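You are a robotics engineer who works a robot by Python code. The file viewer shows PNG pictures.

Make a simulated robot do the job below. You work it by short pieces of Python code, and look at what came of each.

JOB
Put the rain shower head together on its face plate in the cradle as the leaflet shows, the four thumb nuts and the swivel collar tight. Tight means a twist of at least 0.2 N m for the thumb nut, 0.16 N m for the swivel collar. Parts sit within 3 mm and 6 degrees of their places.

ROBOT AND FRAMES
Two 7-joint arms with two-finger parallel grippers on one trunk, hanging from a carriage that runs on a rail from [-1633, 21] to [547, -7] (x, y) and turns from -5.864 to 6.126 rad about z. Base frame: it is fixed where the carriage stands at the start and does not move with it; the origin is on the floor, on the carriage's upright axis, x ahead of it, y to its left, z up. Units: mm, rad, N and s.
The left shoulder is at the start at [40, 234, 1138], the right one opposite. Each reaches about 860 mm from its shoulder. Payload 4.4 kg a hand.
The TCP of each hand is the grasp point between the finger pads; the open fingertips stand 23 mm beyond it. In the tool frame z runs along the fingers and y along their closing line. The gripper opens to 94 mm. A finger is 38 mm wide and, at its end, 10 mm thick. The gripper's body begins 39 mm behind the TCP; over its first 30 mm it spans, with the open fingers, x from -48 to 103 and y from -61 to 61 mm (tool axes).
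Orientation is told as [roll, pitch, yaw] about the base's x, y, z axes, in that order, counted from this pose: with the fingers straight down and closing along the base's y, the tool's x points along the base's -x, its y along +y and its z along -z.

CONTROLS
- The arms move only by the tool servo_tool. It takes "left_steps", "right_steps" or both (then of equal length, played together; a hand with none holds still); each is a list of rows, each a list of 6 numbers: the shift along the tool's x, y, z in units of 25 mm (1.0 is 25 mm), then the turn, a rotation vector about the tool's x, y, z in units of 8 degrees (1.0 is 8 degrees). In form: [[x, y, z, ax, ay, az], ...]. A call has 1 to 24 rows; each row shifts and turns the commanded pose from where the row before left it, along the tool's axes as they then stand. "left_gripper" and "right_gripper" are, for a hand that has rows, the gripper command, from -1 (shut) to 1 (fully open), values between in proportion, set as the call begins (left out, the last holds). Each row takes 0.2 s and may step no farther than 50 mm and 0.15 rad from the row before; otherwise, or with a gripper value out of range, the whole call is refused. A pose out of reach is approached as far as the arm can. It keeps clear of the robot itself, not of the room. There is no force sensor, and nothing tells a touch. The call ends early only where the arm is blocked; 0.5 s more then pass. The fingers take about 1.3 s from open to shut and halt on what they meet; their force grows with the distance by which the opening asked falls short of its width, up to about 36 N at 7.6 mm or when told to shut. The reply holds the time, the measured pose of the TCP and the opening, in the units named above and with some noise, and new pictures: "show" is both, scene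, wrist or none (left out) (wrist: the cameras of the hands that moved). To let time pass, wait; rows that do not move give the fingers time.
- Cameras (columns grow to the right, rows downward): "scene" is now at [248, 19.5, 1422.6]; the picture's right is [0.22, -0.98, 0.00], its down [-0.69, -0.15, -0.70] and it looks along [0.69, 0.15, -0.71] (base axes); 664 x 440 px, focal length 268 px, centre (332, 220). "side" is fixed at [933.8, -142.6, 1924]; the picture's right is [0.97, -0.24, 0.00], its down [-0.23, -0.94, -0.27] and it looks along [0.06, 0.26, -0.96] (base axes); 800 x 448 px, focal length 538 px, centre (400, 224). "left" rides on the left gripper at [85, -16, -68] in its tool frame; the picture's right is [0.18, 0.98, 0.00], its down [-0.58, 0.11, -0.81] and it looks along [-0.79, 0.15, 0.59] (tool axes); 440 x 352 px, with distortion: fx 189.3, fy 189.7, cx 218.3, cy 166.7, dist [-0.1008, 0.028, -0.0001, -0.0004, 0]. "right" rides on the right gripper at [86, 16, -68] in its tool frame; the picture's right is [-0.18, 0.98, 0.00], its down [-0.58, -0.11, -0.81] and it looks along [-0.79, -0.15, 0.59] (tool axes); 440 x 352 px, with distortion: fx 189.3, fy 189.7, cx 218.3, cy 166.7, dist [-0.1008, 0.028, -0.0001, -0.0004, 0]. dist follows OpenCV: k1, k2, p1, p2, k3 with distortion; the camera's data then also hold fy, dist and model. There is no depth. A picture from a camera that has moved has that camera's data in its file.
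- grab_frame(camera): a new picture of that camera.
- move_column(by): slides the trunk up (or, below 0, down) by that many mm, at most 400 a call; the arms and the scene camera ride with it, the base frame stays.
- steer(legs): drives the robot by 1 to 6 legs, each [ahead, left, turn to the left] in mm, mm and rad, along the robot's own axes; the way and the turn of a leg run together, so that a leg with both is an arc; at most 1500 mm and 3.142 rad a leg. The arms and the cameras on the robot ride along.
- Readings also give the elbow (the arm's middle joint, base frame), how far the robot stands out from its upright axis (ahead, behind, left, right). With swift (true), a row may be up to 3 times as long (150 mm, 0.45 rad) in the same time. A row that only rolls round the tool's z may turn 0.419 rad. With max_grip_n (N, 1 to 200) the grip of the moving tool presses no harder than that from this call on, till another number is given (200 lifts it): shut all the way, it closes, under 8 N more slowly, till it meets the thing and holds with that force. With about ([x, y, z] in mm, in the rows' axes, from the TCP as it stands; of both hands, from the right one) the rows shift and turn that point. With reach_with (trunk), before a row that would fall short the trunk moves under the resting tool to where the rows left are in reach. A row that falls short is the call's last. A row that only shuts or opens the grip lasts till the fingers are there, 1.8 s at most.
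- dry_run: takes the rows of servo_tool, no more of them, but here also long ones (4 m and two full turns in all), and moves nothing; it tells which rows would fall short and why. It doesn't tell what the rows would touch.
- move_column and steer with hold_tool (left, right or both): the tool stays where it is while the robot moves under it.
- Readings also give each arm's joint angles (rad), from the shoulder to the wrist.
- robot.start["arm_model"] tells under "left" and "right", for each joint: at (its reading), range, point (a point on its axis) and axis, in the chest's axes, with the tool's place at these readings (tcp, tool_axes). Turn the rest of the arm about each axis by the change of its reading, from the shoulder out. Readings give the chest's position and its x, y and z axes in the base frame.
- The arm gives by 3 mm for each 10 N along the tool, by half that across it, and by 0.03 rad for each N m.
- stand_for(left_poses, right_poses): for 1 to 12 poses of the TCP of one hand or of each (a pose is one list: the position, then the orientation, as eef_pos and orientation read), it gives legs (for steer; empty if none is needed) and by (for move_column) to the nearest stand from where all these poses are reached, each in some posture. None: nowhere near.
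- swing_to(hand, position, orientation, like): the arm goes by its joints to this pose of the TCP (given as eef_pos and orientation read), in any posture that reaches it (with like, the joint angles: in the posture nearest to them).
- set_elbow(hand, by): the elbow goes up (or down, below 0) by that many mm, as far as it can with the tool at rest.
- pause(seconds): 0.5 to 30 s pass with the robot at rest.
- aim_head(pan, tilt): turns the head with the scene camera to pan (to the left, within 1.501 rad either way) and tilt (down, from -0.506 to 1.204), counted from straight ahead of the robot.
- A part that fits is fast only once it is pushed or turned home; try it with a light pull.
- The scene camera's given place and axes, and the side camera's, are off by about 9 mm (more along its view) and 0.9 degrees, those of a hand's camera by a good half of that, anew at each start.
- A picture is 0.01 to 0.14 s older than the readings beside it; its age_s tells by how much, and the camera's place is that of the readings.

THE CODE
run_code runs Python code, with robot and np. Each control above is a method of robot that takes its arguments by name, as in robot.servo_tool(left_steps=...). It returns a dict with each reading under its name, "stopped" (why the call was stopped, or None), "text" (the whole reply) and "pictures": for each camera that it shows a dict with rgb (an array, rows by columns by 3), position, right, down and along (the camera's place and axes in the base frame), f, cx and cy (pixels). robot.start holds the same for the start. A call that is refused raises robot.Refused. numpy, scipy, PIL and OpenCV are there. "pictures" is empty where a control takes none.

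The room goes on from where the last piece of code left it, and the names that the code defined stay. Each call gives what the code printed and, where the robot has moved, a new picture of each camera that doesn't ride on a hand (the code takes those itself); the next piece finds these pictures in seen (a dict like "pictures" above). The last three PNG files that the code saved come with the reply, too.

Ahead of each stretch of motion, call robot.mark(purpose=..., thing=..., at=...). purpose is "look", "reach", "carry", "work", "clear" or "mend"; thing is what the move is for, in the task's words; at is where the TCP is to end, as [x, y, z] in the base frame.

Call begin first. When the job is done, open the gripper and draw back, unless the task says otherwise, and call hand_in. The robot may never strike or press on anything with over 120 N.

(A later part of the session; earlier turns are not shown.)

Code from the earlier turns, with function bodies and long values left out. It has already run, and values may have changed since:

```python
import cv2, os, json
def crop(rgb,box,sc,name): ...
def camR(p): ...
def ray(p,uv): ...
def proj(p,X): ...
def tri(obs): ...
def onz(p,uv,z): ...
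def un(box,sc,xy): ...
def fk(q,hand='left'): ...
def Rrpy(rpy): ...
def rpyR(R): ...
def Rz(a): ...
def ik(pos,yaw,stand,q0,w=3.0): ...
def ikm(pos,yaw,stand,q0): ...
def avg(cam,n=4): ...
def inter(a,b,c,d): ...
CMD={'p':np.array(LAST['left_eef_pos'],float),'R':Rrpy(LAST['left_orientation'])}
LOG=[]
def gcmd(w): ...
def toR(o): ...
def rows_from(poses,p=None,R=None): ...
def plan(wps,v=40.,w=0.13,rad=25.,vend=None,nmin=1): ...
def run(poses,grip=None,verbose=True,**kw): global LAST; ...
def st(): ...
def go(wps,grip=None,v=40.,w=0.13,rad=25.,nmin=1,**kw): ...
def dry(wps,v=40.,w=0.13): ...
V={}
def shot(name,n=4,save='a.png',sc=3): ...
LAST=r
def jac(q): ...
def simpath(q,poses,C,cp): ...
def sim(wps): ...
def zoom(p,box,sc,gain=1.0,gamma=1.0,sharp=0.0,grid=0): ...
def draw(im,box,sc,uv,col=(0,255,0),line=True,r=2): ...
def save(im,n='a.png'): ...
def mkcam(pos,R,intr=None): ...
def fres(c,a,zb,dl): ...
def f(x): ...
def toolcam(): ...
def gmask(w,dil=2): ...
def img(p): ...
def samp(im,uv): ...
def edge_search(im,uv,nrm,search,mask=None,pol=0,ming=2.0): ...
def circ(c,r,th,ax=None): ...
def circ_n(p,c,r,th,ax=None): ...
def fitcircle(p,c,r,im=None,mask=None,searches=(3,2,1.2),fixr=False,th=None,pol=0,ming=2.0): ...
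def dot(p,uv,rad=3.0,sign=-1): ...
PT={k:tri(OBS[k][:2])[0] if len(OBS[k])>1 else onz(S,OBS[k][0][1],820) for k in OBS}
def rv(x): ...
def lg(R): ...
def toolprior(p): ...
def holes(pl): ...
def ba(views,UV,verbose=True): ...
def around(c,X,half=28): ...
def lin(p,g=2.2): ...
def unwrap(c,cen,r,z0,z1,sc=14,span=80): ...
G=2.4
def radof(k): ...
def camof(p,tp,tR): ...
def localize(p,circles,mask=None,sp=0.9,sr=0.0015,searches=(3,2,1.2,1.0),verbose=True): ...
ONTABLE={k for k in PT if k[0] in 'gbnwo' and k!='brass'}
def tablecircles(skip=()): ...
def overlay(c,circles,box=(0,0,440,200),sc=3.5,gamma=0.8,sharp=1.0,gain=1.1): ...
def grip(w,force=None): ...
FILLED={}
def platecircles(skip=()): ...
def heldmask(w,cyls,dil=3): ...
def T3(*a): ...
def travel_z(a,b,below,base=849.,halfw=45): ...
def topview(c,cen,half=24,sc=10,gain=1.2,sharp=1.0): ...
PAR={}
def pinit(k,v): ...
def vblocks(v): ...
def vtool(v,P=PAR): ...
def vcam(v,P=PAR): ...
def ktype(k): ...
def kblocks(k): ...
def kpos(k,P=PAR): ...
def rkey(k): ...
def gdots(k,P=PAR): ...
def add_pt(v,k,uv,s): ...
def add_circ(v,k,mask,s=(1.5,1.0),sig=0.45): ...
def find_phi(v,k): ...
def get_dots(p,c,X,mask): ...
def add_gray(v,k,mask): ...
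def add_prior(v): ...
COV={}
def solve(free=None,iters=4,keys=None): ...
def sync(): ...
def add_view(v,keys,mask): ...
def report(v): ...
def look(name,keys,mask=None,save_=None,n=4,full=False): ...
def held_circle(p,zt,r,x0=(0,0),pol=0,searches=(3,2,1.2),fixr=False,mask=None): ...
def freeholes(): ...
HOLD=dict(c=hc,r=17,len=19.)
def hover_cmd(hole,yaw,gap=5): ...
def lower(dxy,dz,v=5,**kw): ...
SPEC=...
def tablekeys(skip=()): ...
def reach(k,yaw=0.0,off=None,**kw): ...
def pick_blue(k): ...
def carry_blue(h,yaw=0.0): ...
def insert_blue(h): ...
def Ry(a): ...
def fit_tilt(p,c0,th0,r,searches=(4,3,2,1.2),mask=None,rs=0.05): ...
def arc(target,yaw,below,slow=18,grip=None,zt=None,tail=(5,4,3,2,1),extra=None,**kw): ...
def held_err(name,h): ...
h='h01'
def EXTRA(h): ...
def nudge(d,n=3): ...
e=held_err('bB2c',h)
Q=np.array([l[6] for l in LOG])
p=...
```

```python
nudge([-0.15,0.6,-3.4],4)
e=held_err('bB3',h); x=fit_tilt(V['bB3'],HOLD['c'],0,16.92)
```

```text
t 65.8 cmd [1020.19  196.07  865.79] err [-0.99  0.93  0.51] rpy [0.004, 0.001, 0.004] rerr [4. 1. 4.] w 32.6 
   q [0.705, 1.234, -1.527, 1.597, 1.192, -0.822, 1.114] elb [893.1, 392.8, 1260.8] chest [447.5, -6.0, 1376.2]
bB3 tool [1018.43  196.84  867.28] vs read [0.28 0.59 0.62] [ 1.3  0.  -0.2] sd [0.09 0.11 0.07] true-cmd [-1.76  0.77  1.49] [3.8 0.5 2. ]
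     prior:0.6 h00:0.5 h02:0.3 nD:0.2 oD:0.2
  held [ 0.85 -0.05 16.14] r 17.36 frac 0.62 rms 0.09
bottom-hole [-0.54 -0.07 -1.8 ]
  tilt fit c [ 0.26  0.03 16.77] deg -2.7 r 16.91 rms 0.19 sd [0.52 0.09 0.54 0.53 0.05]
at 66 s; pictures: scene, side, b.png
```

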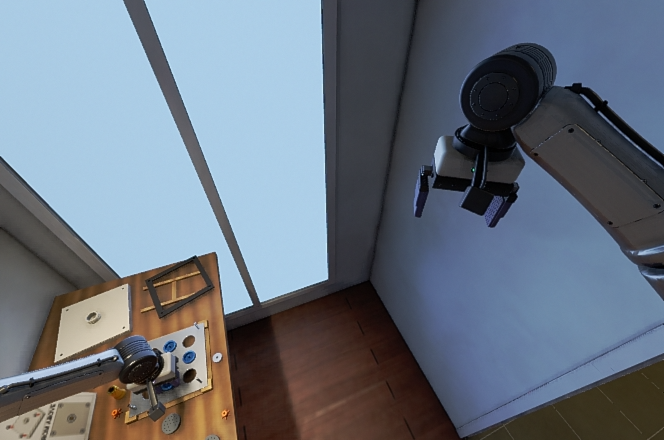

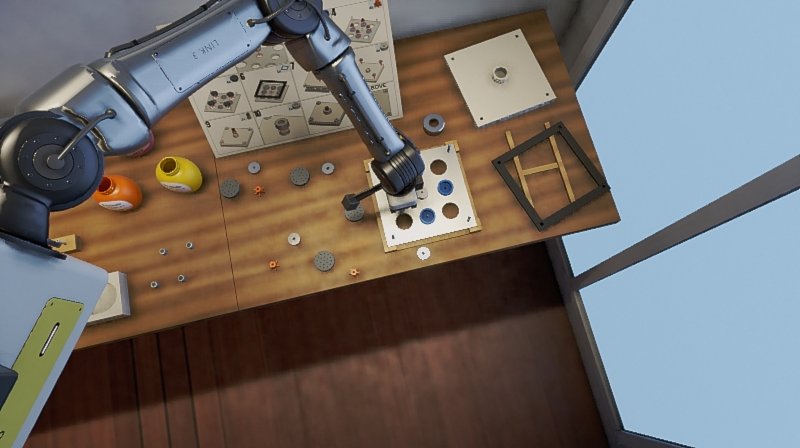

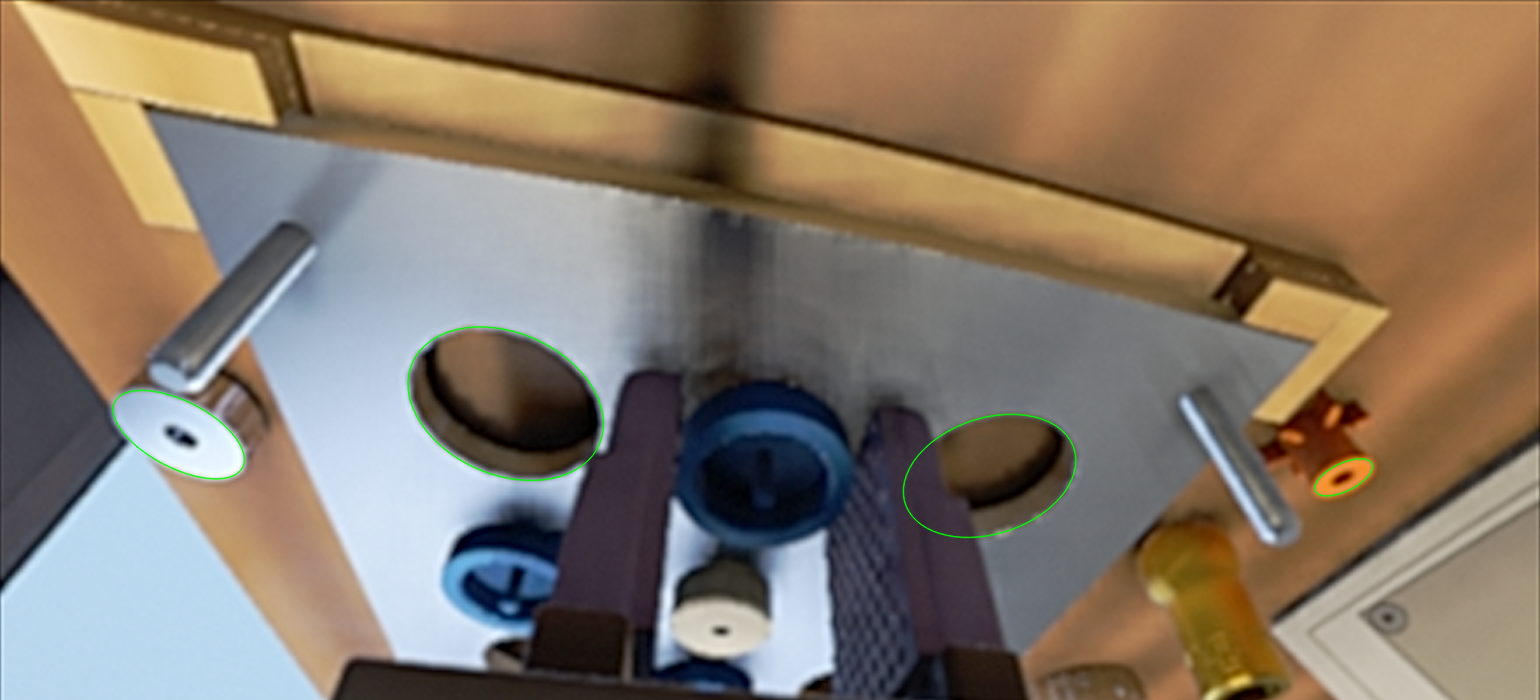

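```python
nudge([0.0,0,-5.2],4)
e=held_err('bB3b',h); p=V['bB3b']; x=fit_tilt(p,HOLD['c'],0,16.92); top=p['tp']+p['tR']@x[:3]; print(top-PT[h])
assert abs(np.degrees(x[3]))<5 and (top-PT[h])[2]<10.8
robot.mark(purpose='clear',thing='blue cup',at=[1019,197,900])
grip(48,200); FILLED[h]='bB'
p=look('bB4',freeholes()+EXTRA(h),HOLD['cyl']); c=p['cam']
o=fitcircle(c,PT[h]+[0,0,8.9],16.85,im=lin(p,G),mask=gmask(p['w']),ming=0.3); print('seated',o['c']-PT[h],o['r'],o['rms']); x=fit_tilt(p,HOLD['c'],0,16.92)
save(zoom(p,(100,70,340,200),6,1.3,0.7,1.0))
```

```text
t 66.8 cmd [1020.19  196.07  860.59] err [-1.59  2.43  2.61] rpy [0.004, 0.003, 0.004] rerr [4. 3. 4.] w 32.6 
   q [0.7, 1.225, -1.529, 1.583, 1.196, -0.817, 1.108] elb [887.7, 389.8, 1257.7] chest [447.5, -6.0, 1376.3]
bB3b tool [1018.6   196.94  863.23] vs read [ 0.14 -0.55  0.09] [ 0.1 -0.3 -0.2] sd [0.08 0.1  0.06] true-cmd [-1.59  0.88  2.64] [3.6 1.6 2.9]
     prior:0.3 h00:0.5 h02:0.3 nD:0.3 oD:0.3
  held [ 0.81 -0.06 16.14] r 17.37 frac 0.62 rms 0.12
bottom-hole [-0.39  0.03 -5.85]
  tilt fit c [ 0.21  0.03 16.79] deg -2.8 r 16.91 rms 0.18 sd [0.49 0.08 0.51 0.5  0.05]
[0.12 0.07 9.49]
t 67.8 cmd [1020.19  196.07  860.59] err [-0.99  1.23  0.01] rpy [0.004, 0.003, 0.004] rerr [4. 3. 4.] w 48.7 
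   q [0.7, 1.223, -1.529, 1.58, 1.196, -0.815, 1.107] elb [887.7, 389.8, 1257.7] chest [447.5, -6.0, 1376.2]
bB4 tool [1018.65  196.89  862.1 ] vs read [-0.03 -0.19  0.45] [-0.1 -0.2 -0.2] sd [0.09 0.15 0.07] true-cmd [-1.54  0.82  1.51] [3.6 2.8 3.1]
     prior:0.3 h02:0.3 nD:0.2 oD:0.2
seated [0.42 0.01 8.9 ] 17.038545222503522 0.0738617672065577
  tilt fit c [ 0.43 -0.05 15.73] deg 0.1 r 16.93 rms 0.31 sd [0.32 0.07 0.32 0.3  0.05]
at 68 s; pictures: scene, side, b.png, a.png
```

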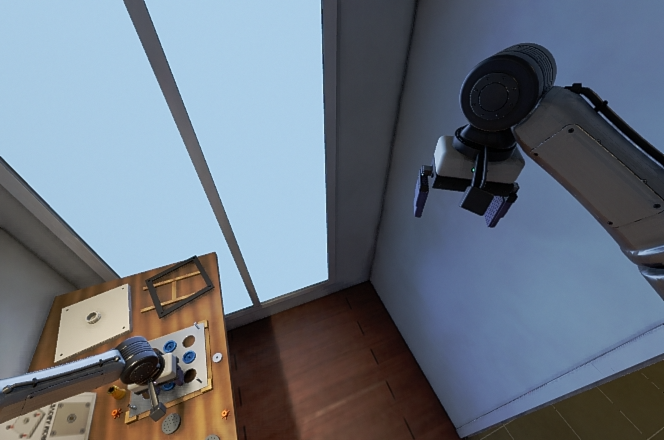

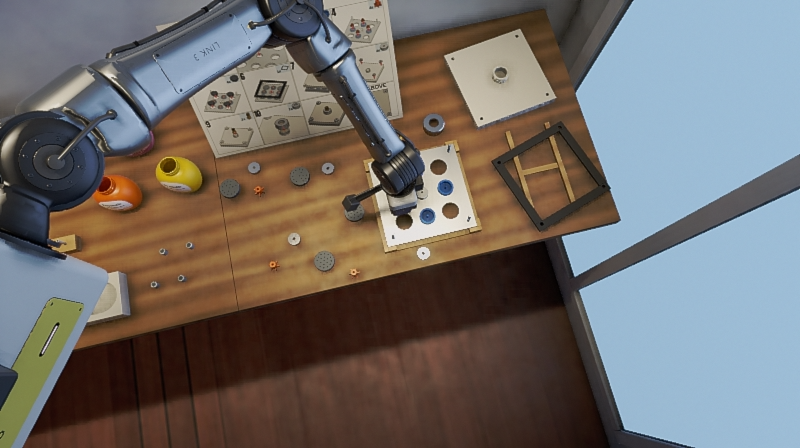

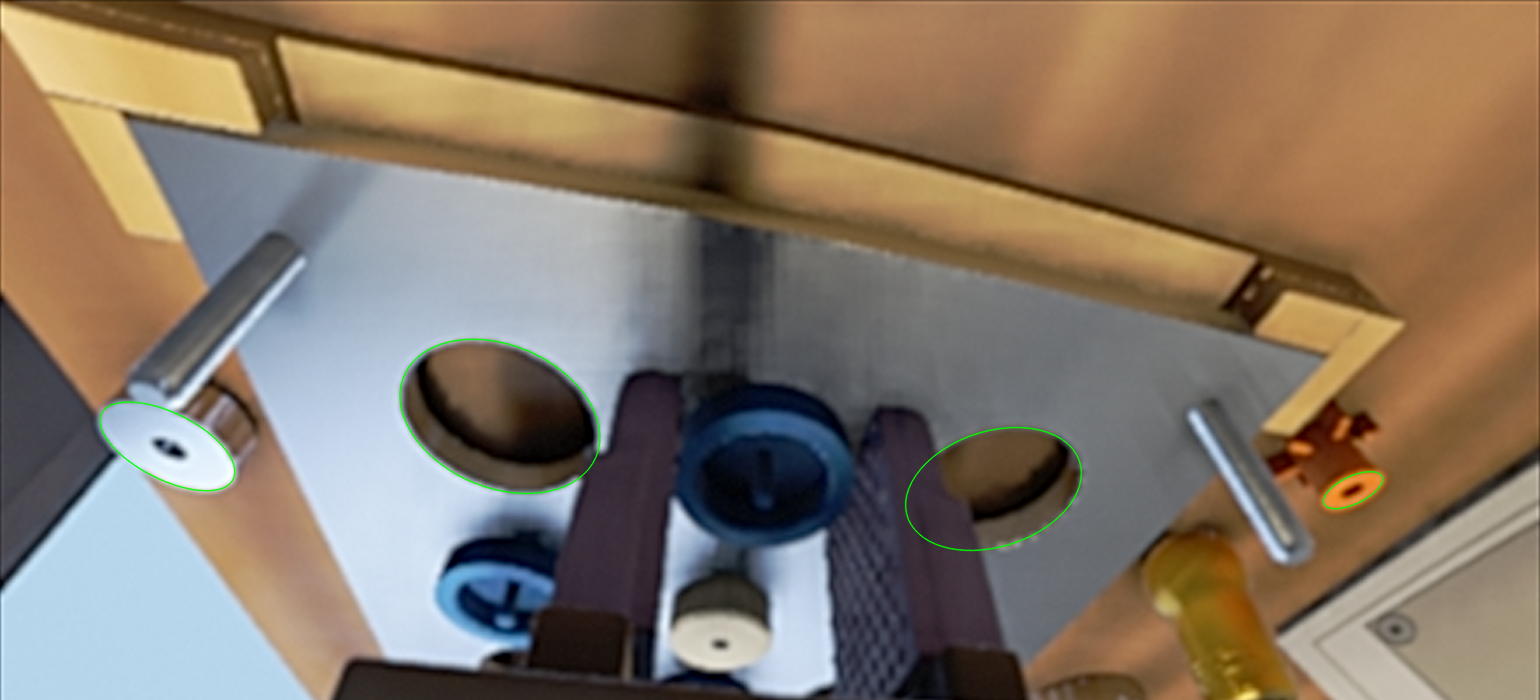

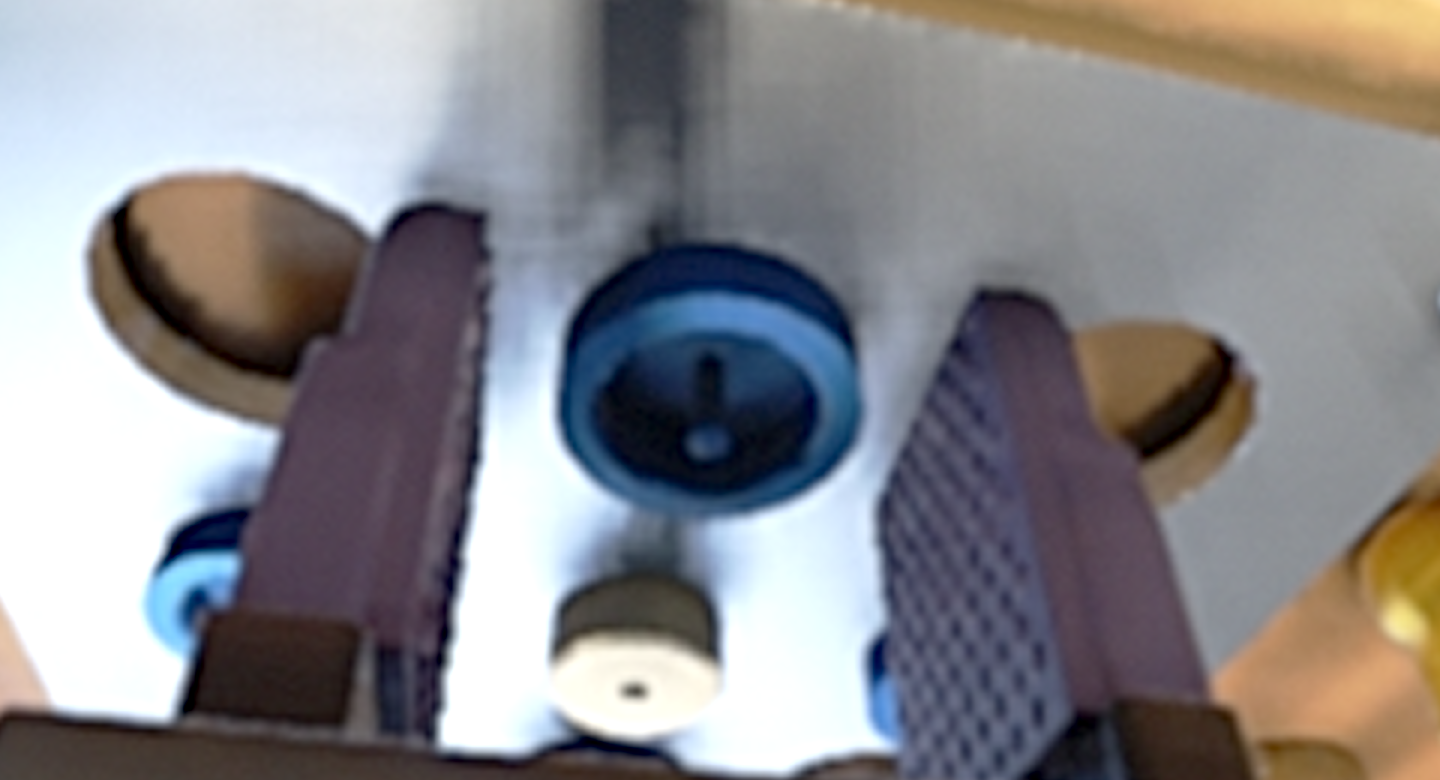

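```python
def seat(t,h,dz): 
    k=t+'@'+h; pinit('xy_'+k,PT[h][:2]); pinit('z_'+t+'@',PT[h][2]+dz); PT[k]=kpos(k); return k
for h_ in('h21','h12','h10','h01'): seat('b',h_,8.9)
for v,ks in {'bC4':['h21'],'bD4':['h12'],'bA2':['h12','h21'],'bA3':['h12','h21'],'bA3b':['h12'],'bA4':['h12','h10'],'bB2':['h12'],'bB2b':['h12'],'bB3':['h12'],'bB3b':['h12'],'bB4':['h01']}.items():
    for h_ in ks: add_circ(v,'b@'+h_,gmask(V[v]['w']),(2,1.2))
solve(iters=3)
for k in PAR:
    if '@' in k or k[0] in 'zr' or k in('mount','plate'): print(k,PAR[k],COV.get(k))
for h_ in('h21','h12','h10','h01'): print(h_,PT['b@'+h_]-PT[h_])
def sideview(c,cen,z0,z1,half=14,sc=14,gain=1.4,gamma=0.65):
    d=np.array(cen)[:2]-c['position'][:2]; d/=np.linalg.norm(d); t=np.array([d[1],-d[0]])
    s=np.arange(-half,half,1/sc); zs=np.arange(z1,z0,-1/sc); ss,zz=np.meshgrid(s,zs)
    X=np.stack([cen[0]+ss*t[0],cen[1]+ss*t[1],zz],-1); uv=proj(c,X.reshape(-1,3)).reshape(*ss.shape,2).astype(np.float32)
    im=img(c); im=im+1.0*(im-cv2.GaussianBlur(im,(0,0),1.1)); o=cv2.remap(im,uv[...,0],uv[...,1],cv2.INTER_CUBIC)
    o=np.clip(255*gain*(np.clip(o,0,255)/255)**gamma,0,255).astype(np.uint8).copy()
    for z in range(int(np.ceil(z0/2))*2,int(z1)+1,2):
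        Y=int((z1-z)*sc); cv2.line(o,(0,Y),(10,Y),(0,255,0),1); cv2.putText(o,str(z),(12,Y+4),0,0.4,(0,255,0),1); cv2.circle(o,(int(half*sc),Y),1,(0,255,0),-1)
    for a in range(-int(half),int(half)+1,2): cv2.line(o,(int((half+a)*sc),0),(int((half+a)*sc),6),(0,255,0),1)
    el=np.degrees(np.arctan2(c['position'][2]-cen[2],np.linalg.norm(np.array(cen)[:2]-c['position'][:2]))); cv2.putText(o,'el %.0f'%el,(60,20),0,0.5,(255,255,0),1)
    return o
r1=[sideview(vcam(v),PT[k],822,852) for v,k in(('bA0','bB'),('bC0','bD'),('bB0','bB'),('v3','bD'))]
r2=[sideview(vcam(v),PT[k],829,859) for v,k in(('bA3','b@h12'),('bB3b','b@h12'),('bA4','b@h10'),('bB4','b@h01'))]
save(np.vstack([np.hstack(r1),np.hstack(r2)]),'a.png')
r3=[sideview(vcam(v),PT[k],808,848) for v,k in(('bA3','oD'),('bC0','oC'),('bB0','oB'),('w0','oA'))]
save(np.hstack(r3),'b.png')
save(np.hstack([topview(vcam(v),PT[k],12,16) for v,k in(('bA3','oD'),('bD0','oC'),('v3','oB'),('w0','oA'))]),'c.png')
```

```text
mount [ 87.18 -16.47 -71.3   -0.38   0.37   0.1 ] [0.69 0.17 0.75 0.05 0.05 0.1 ]
plate [1070.28  196.42  836.85   -1.12] [0.71 0.23 0.78 0.1 ]
z_g [839.14] [0.79]
z_b [839.16] [0.79]
z_o [836.91] [0.79]
z_n [832.13] [0.79]
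z_w [841.22] [0.95]
z_k [834.05] [1.46]
z_c [837.76] [2.28]
r_b [16.89] [0.04]
r_n [12.42] [0.04]
r_w [12.92] [0.19]
r_o [5.83] [0.04]
r_h0 [10.27] [0.27]
r_h1 [14.44] [0.03]
r_h2 [18.43] [0.02]
xy_b@h21 [1122.1   195.93] [0.73 0.28]
z_b@ [845.93] [0.79]
xy_b@h12 [1069.27  144.35] [0.71 0.25]
xy_b@h10 [1070.88  248.22] [0.72 0.27]
xy_b@h01 [1018.52  196.97] [0.73 0.28]
h21 [-0.18  0.09  9.08]
h12 [-0.42 -0.08  9.08]
h10 [ 0.02 -0.2   9.08]
h01 [ 0.23 -0.04  9.08]
at 68 s; pictures: a.png, b.png, c.png
```

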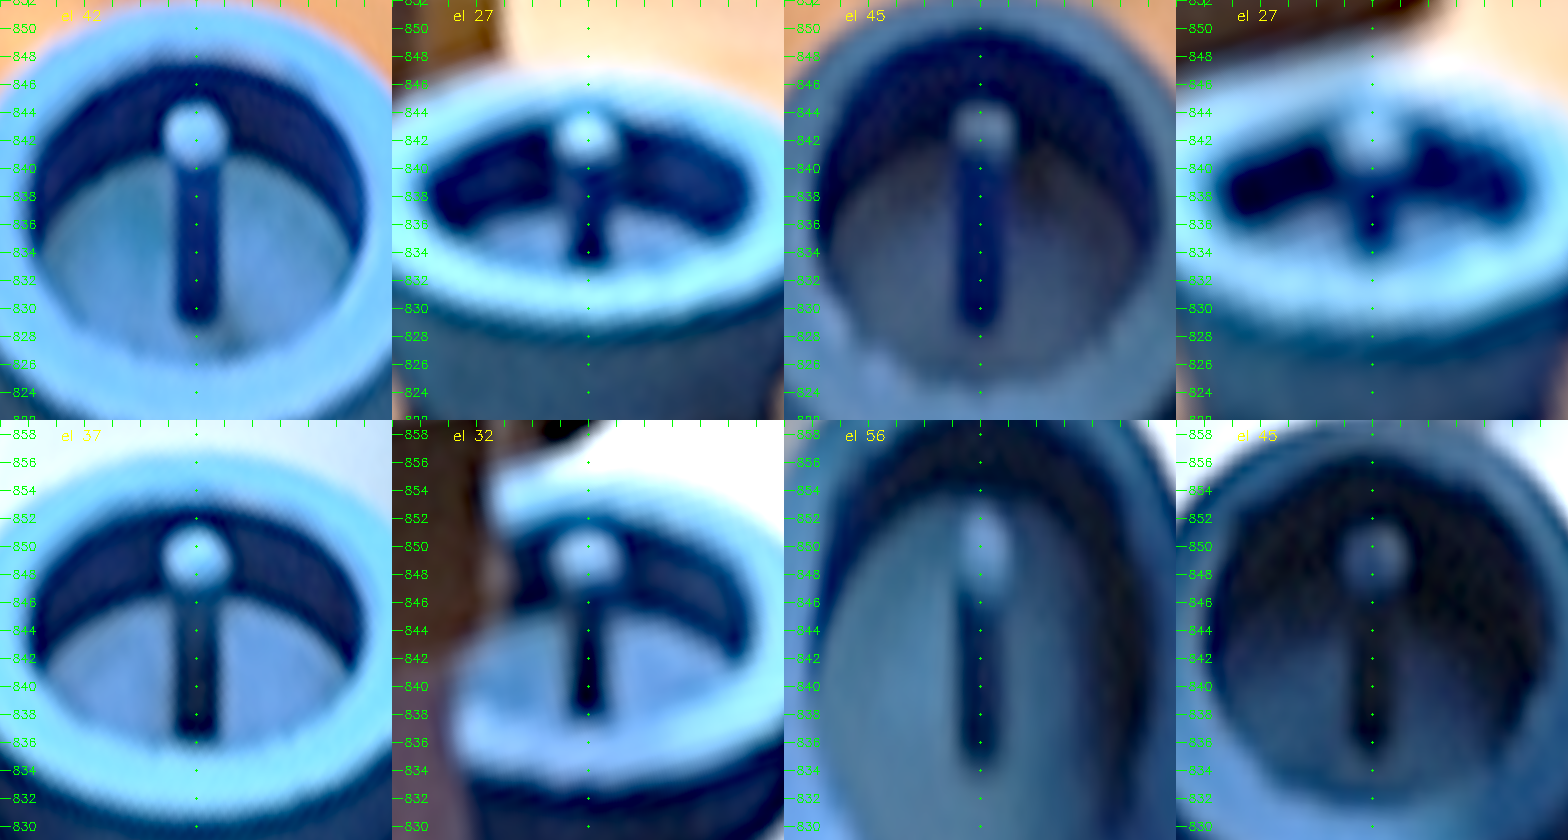

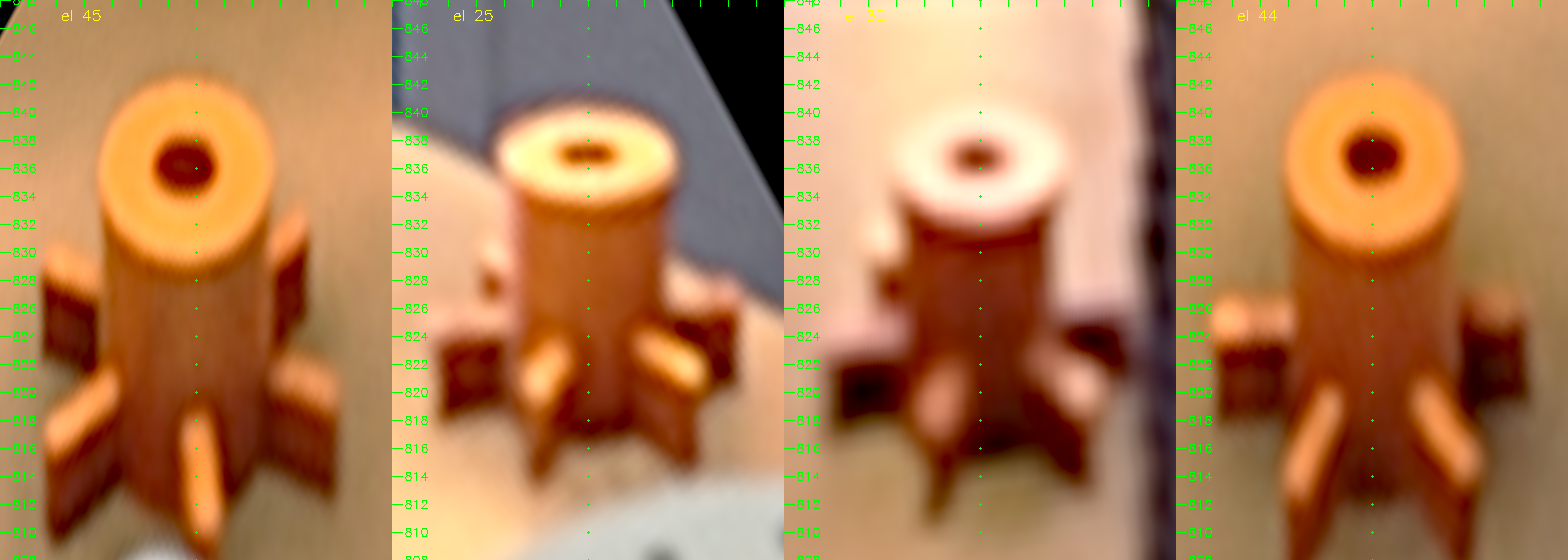

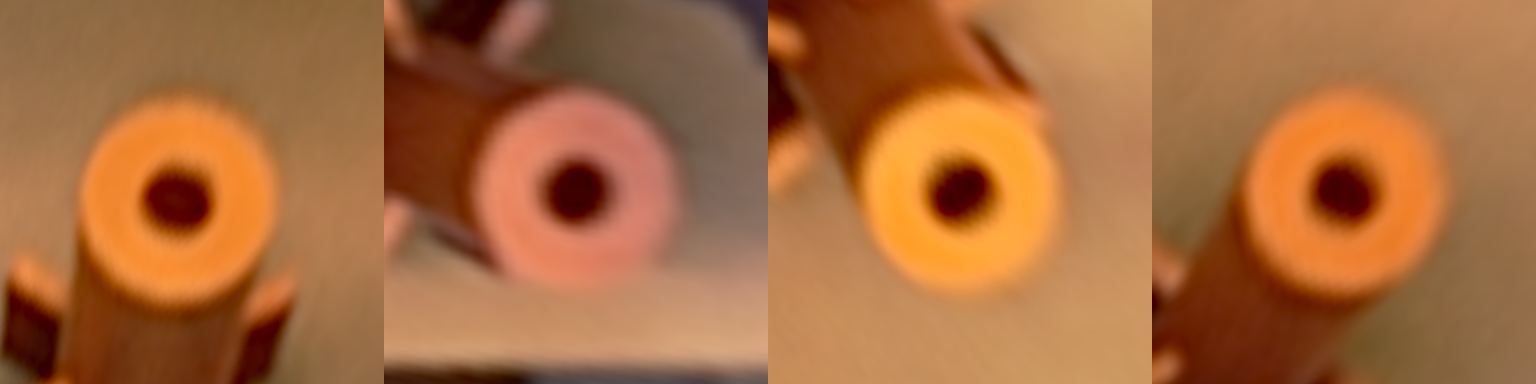

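```python
_tz=travel_z
def travel_z(a,b,below,base=855.,halfw=45): return _tz(a,b,below,base,halfw)
SPEC['o']=dict(open=23,zg=853.9,r=5.83,len=17.)
CUPS=['b@h21','b@h12','b@h10','b@h01']
def tablekeys(skip=()): return [k for k in sorted(ONTABLE) if k not in skip]+freeholes()
OFF_P=np.array([-1.2,0.3,1.6])
def pick_rotor(k):
    s=SPEC['o']; grip(0,15); ONTABLE.discard(k)
    p=look(k+'1',tablekeys(),[(0,0,15,34,12)]); zt=(p['tp'][2]+V[k+'0']['tp'][2])/2-0.1-PT[k][2]
    t0=V[k+'0']['tR'].T@(PT[k]-V[k+'0']['tp'])
    hc=held_circle(p,zt,s['r'],(t0[0],0),searches=(2,1.2)); assert abs(p['w']-11)<2 and np.abs(hc[:2]).max()<2.5
    HOLD.clear(); HOLD.update(c=hc,k=k,**s); HOLD['cyl']=[(hc[0],hc[1],hc[2],hc[2]+17,6),(hc[0],hc[1],hc[2]+11,hc[2]+17,11.5)]
def rotor_err(name,cup,save_='b.png'):
    p=look(name,freeholes()+[k for k in('nD',) if k in ONTABLE]+[q for q in CUPS if q!=cup],HOLD['cyl'],save_)
    hc=held_circle(p,HOLD['c'][2],HOLD['r'],HOLD['c'],searches=(2,1.2)); HOLD['shift']=hc-HOLD['c']; hc=(hc+HOLD['c'])/2
    e=p['tp']+p['tR']@np.r_[hc[:2],hc[2]+17]-PT[cup]; print('rotor bottom - cup rim centre',e); return e
def carry_rotor(cup):
    robot.mark(purpose='carry',thing='orange rotor',at=[float(round(x)) for x in np.r_[PT[cup][:2],872]])
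    arc(hover_cmd(PT[cup],0.0,7.5),0.0,35,tail=(5,3,1.5))
    return rotor_err(HOLD['k']+'2',cup)
t=reach('oD',tail=(8,5,2),zt=908); assert np.abs(t[:2]).max()<2.5
pick_rotor('oD'); e=carry_rotor('b@h21')
```

```text
t 70.3 cmd [1004.52  328.1   851.8 ] err [-2.32  0.1   0.5 ] rpy [0.006, 0.006, 0.005] rerr [6. 6. 5.] w 23.5 
   q [0.552, 1.384, -1.559, 1.497, 1.395, -0.579, 0.813] elb [861.8, 433.9, 1289.5] chest [447.4, -6.0, 1376.2]
oD0 tool [1001.87  329.2   853.24] vs read [-0.51  0.93  1.12] [-0.5 -0.1 -1. ] sd [0.35 0.26 0.34] true-cmd [-2.65  1.1   1.44] [4.4 3.6 2.5]
     prior:0.8 oD:0.3 h00:0.2 h22:0.4
part in tool [-1.31 -1.4  16.27]
t 71.7 cmd [1004.52  328.1   851.8 ] err [-2.32  0.2   0.4 ] rpy [0.006, 0.005, 0.005] rerr [6. 5. 5.] w 11.1 
   q [0.552, 1.384, -1.559, 1.497, 1.395, -0.579, 0.813] elb [861.8, 433.9, 1289.5] chest [447.5, -6.0, 1376.3]
oD1 tool [1002.26  328.7   852.49] vs read [-0.13  0.38  0.47] [-1.5 -1.2 -0.3] sd [0.39 0.29 0.4 ] true-cmd [-2.26  0.6   0.69] [3.4 2.  3.3]
     prior:0.6 h00:0.7 h22:0.3
  held [-1.14 -0.68 15.81] r 5.96 frac 0.22 rms 0.05
t 74.5 cmd [1122.17  196.26  884.6 ] err [-1.27  0.54  0.3 ] rpy [0.004, 0.005, 0.005] rerr [4. 5. 5.] w 11.1 
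   q [0.801, 1.122, -1.442, 1.25, 1.422, -0.935, 0.759] elb [914.7, 351.6, 1247.0] chest [447.5, -6.0, 1376.0]
oD2 tool [1120.81  196.96  885.86] vs read [ 0.29  0.44 -0.13] [ 1.  -0.5 -2.6] sd [0.08 0.09 0.1 ] true-cmd [-1.36  0.7   1.26] [4.6 3.6 1.2]
     prior:0.8 h20:0.5 h22:0.2 b@h12:0.4 b@h10:0.3
  held [-1.04 -0.34 15.81] r 5.86 frac 0.23 rms 0.10
rotor bottom - cup rim centre [-0.33  0.73  7.16]
at 75 s; pictures: scene, side, a.png, b.png
```

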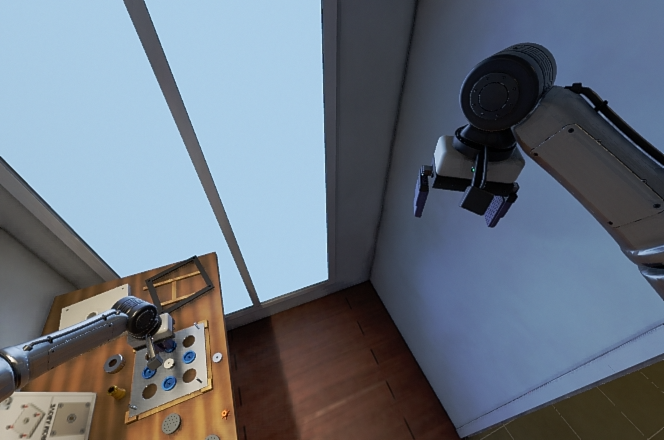

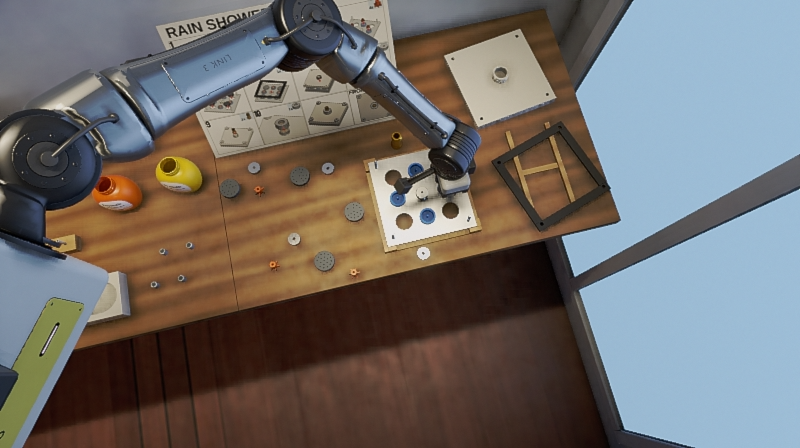

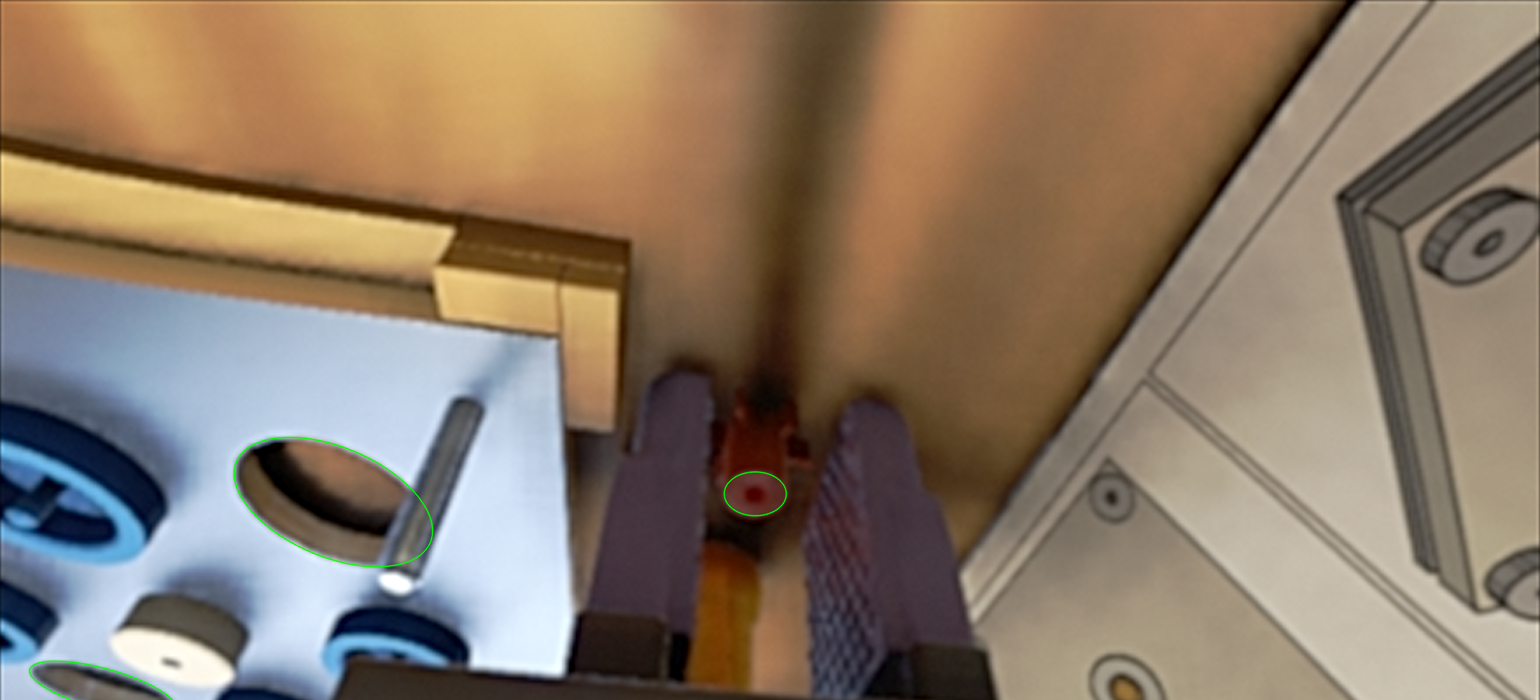

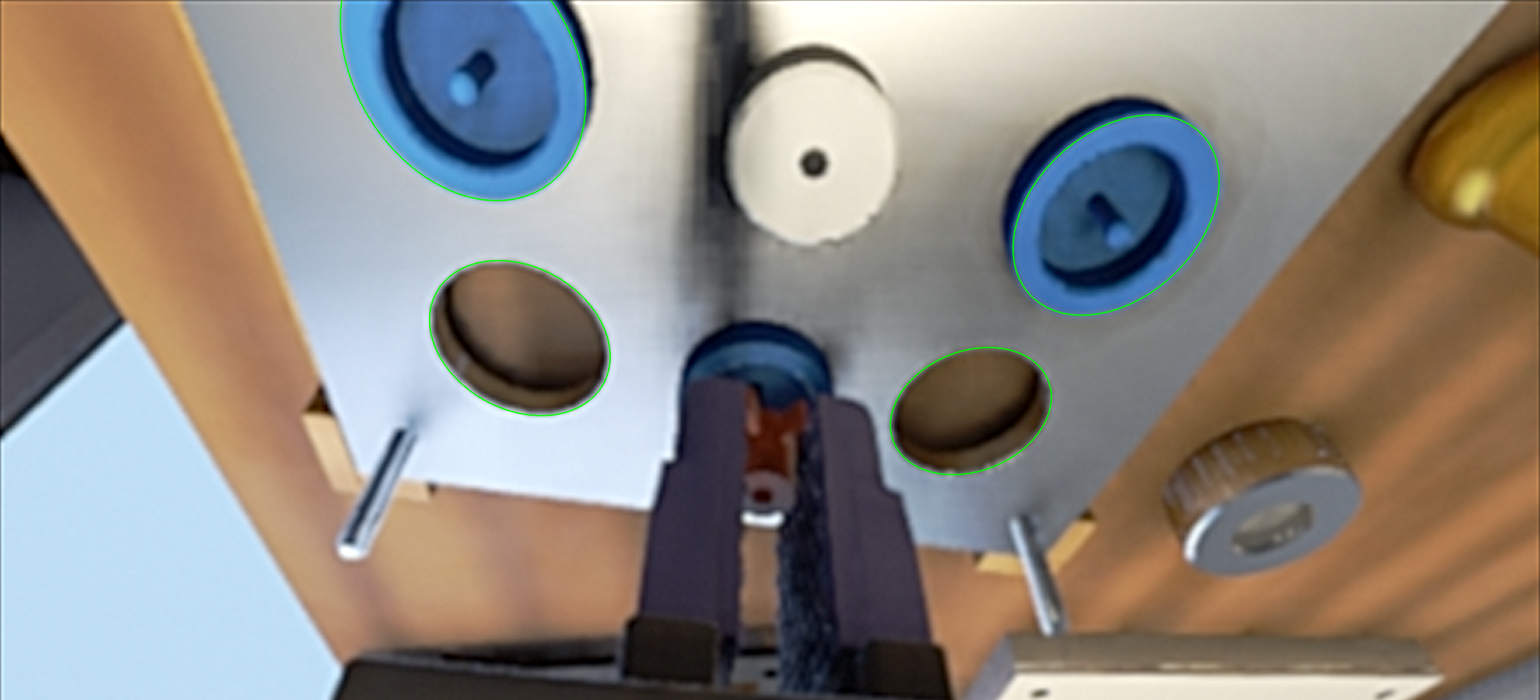

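```python
def held_dot(p,zt,x0,rad=3.5):
    c=dict(p); c.update(toolcam()); q=dict(p); q['f32']=np.repeat(img(p)[...,1:2]+img(p)[...,2:3],3,2)
    uv=dot(q,proj(c,[x0[0],x0[1],zt])[0],rad); return onz(c,uv,zt),uv
for v in('oD0','oD1','oD2'): print(v,*held_dot(V[v],15.81 if v!='oD0' else 16.27,(-1.2,0 if v!='oD0' else -1.4)))
box=(195,105,245,160); save(np.hstack([zoom(V[v],box,10,1.6,0.6,1.0) for v in('oD0','oD1','oD2')]))
print([ (round(l[0],1),(1000*lg(Rrpy(l[4])@l[2].T)).round().tolist()) for l in LOG[-26:]])
```

```text
oD0 [-1.52 -1.39 16.27] [215.26 141.05]
oD1 [-1.11 -0.42 15.81] [216.82 141.3 ]
oD2 [-0.93 -0.06 15.81] [217.4  141.18]
[(26.5, [0.0, 0.0, 4.0]), (29.7, [0.0, 0.0, 4.0]), (30.9, [0.0, 0.0, 4.0]), (31.7, [0.0, 0.0, 4.0]), (34.9, [0.0, 0.0, 4.0]), (36.3, [0.0, 0.0, 4.0]), (39.3, [0.0, 0.0, 4.0]), (40.6, [0.0, 0.0, 4.0]), (41.3, [0.0, 0.0, 4.0]), (45.4, [0.0, 0.0, 4.0]), (46.7, [0.0, 0.0, 4.0]), (50.6, [0.0, 0.0, 4.0]), (51.9, [-1.0, 3.0, 4.0]), (53.5, [1.0, 3.0, 5.0]), (54.5, [1.0, 3.0, 5.0]), (58.3, [-3.0, 6.0, 2.0]), (59.9, [4.0, 1.0, 4.0]), (63.6, [2.0, 1.0, 4.0]), (64.4, [4.0, 1.0, 4.0]), (64.9, [4.0, 1.0, 4.0]), (65.8, [4.0, 1.0, 4.0]), (66.8, [4.0, 3.0, 4.0]), (67.8, [4.0, 3.0, 4.0]), (70.3, [6.0, 6.0, 5.0]), (71.7, [6.0, 5.0, 5.0]), (74.5, [4.0, 5.0, 5.0])]
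at 75 s; pictures: a.png
```

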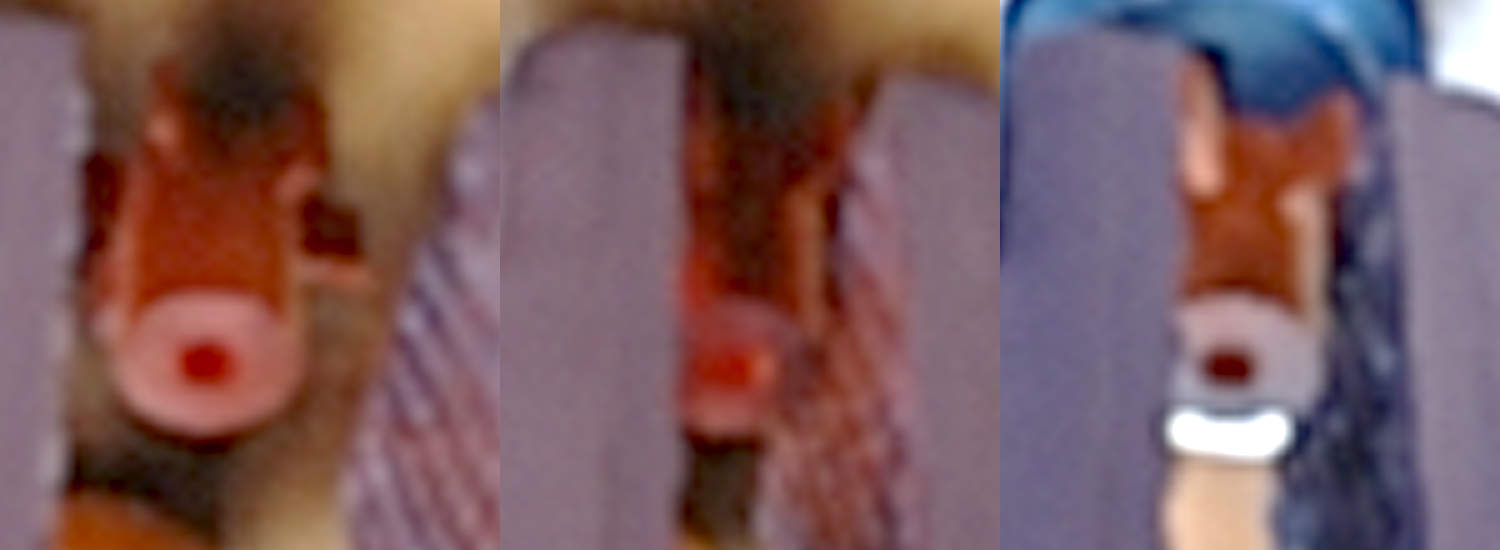

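```python
HOLD['c']=np.array([-0.95,-0.05,15.8])
def rotor_err(name,cup,save_='b.png'):
    p=look(name,freeholes()+[k for k in('nD',) if k in ONTABLE]+[q for q in CUPS if q!=cup],HOLD['cyl'],save_)
    hc,uv=held_dot(p,HOLD['c'][2],HOLD['c']); HOLD['shift']=hc-HOLD['c']; HOLD['hc']=hc
    e=p['tp']+p['tR']@np.r_[hc[0],0,hc[2]+17]-PT[cup]; print('  in hand',hc,'rotor bottom - cup rim centre',e); return e
nudge([0.35,-0.95,-5.5],4)
e=rotor_err('oD3','b@h21'); save(np.hstack([zoom(V[v],(185,90,255,160),10,1.6,0.6,1.0) for v in('oD2','oD3')]),'b.png')
```

```text
t 75.6 cmd [1122.52  195.31  879.1 ] err [-3.02  2.39  0.6 ] rpy [0.006, 0.005, 0.005] rerr [6. 5. 5.] w 11.1 
   q [0.794, 1.11, -1.442, 1.23, 1.424, -0.927, 0.754] elb [913.2, 349.5, 1241.5] chest [447.4, -6.1, 1376.0]
oD3 tool [1120.7   196.36  879.83] vs read [ 0.92 -1.28  0.44] [ 0.8 -0.4 -2.4] sd [0.08 0.08 0.09] true-cmd [-1.83  1.05  0.73] [4.9 3.6 1.5]
     prior:1.1 h20:0.6 h22:0.3 b@h12:0.4 b@h10:0.3
  in hand [-0.93 -0.03 15.8 ] rotor bottom - cup rim centre [-0.6   0.65  1.14]
at 76 s; pictures: scene, side, b.png
```

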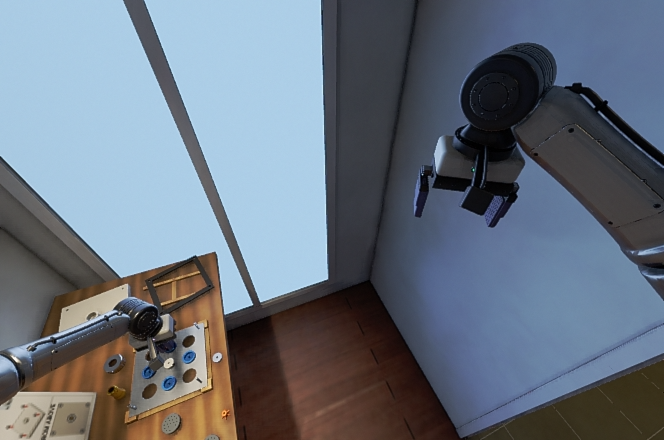

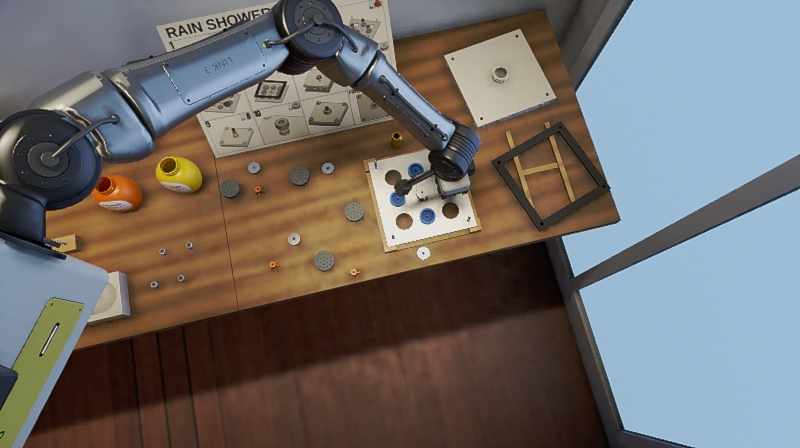

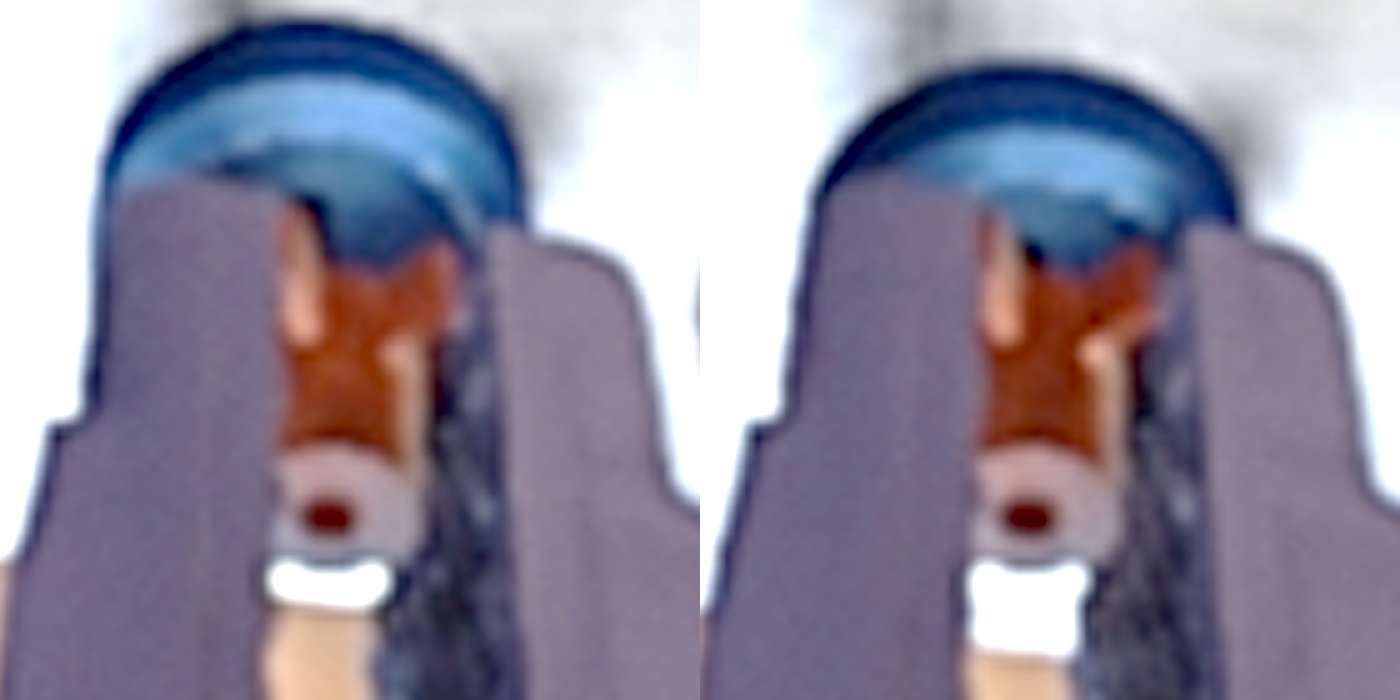

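```python
def finish_rotor(cup,e,gain=0.7):
    k=HOLD['k']; nudge([-gain*e[0],-gain*e[1],-(e[2]+8.1)],4)
    e=rotor_err(k+'4',cup,None)
    assert e[2]<-6 and np.abs(HOLD['shift']).max()<0.9
    robot.mark(purpose='clear',thing='orange rotor',at=[float(round(x)) for x in np.r_[PT[cup][:2],900]])
    grip(24,200)
    p=look(k+'5',freeholes()+[q for q in CUPS if q!=cup],HOLD['cyl']); c=p['cam']
    hc,uv=held_dot(p,HOLD['c'][2]+0.5,HOLD['c']); X=onz(c,uv,PT[cup][2]+8.5); print('rotor top - cup at 8.5',X-PT[cup])
    save(zoom(p,(165,90,275,170),10,1.5,0.6,1.0),'c.png')
finish_rotor('b@h21',e)
```

```text
t 76.5 cmd [1122.94  194.86  869.86] err [-0.54  1.04  1.84] rpy [0.006, 0.006, 0.005] rerr [6. 6. 5.] w 11.1 
   q [0.784, 1.087, -1.438, 1.197, 1.429, -0.918, 0.738] elb [914.2, 341.8, 1236.5] chest [447.4, -6.1, 1376.0]
oD4 tool [1122.    195.07  871.02] vs read [-0.29 -0.64 -0.58] [ 0.9 -0.5 -3. ] sd [0.07 0.07 0.08] true-cmd [-0.95  0.22  1.16] [4.4 4.4 1.7]
     prior:1.0 h20:0.5 h22:0.3 b@h12:0.4 b@h10:0.3
  in hand [-0.96  0.01 15.8 ] rotor bottom - cup rim centre [ 0.7  -0.66 -7.67]
t 77.3 cmd [1122.94  194.86  869.86] err [-0.44  1.24  1.84] rpy [0.006, 0.006, 0.005] rerr [6. 6. 5.] w 24.3 
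   q [0.784, 1.087, -1.438, 1.197, 1.429, -0.918, 0.738] elb [914.2, 341.8, 1236.5] chest [447.4, -6.0, 1376.0]
oD5 tool [1122.04  195.15  870.98] vs read [-0.35 -0.72 -0.63] [ 0.9 -0.9 -3.1] sd [0.07 0.07 0.08] true-cmd [-0.9   0.29  1.12] [4.4 3.9 1.5]
     prior:1.1 h20:0.5 h22:0.3 b@h12:0.3 b@h10:0.2
rotor top - cup at 8.5 [ 0.93 -0.61  8.5 ]
at 77 s; pictures: scene, side, c.png
```

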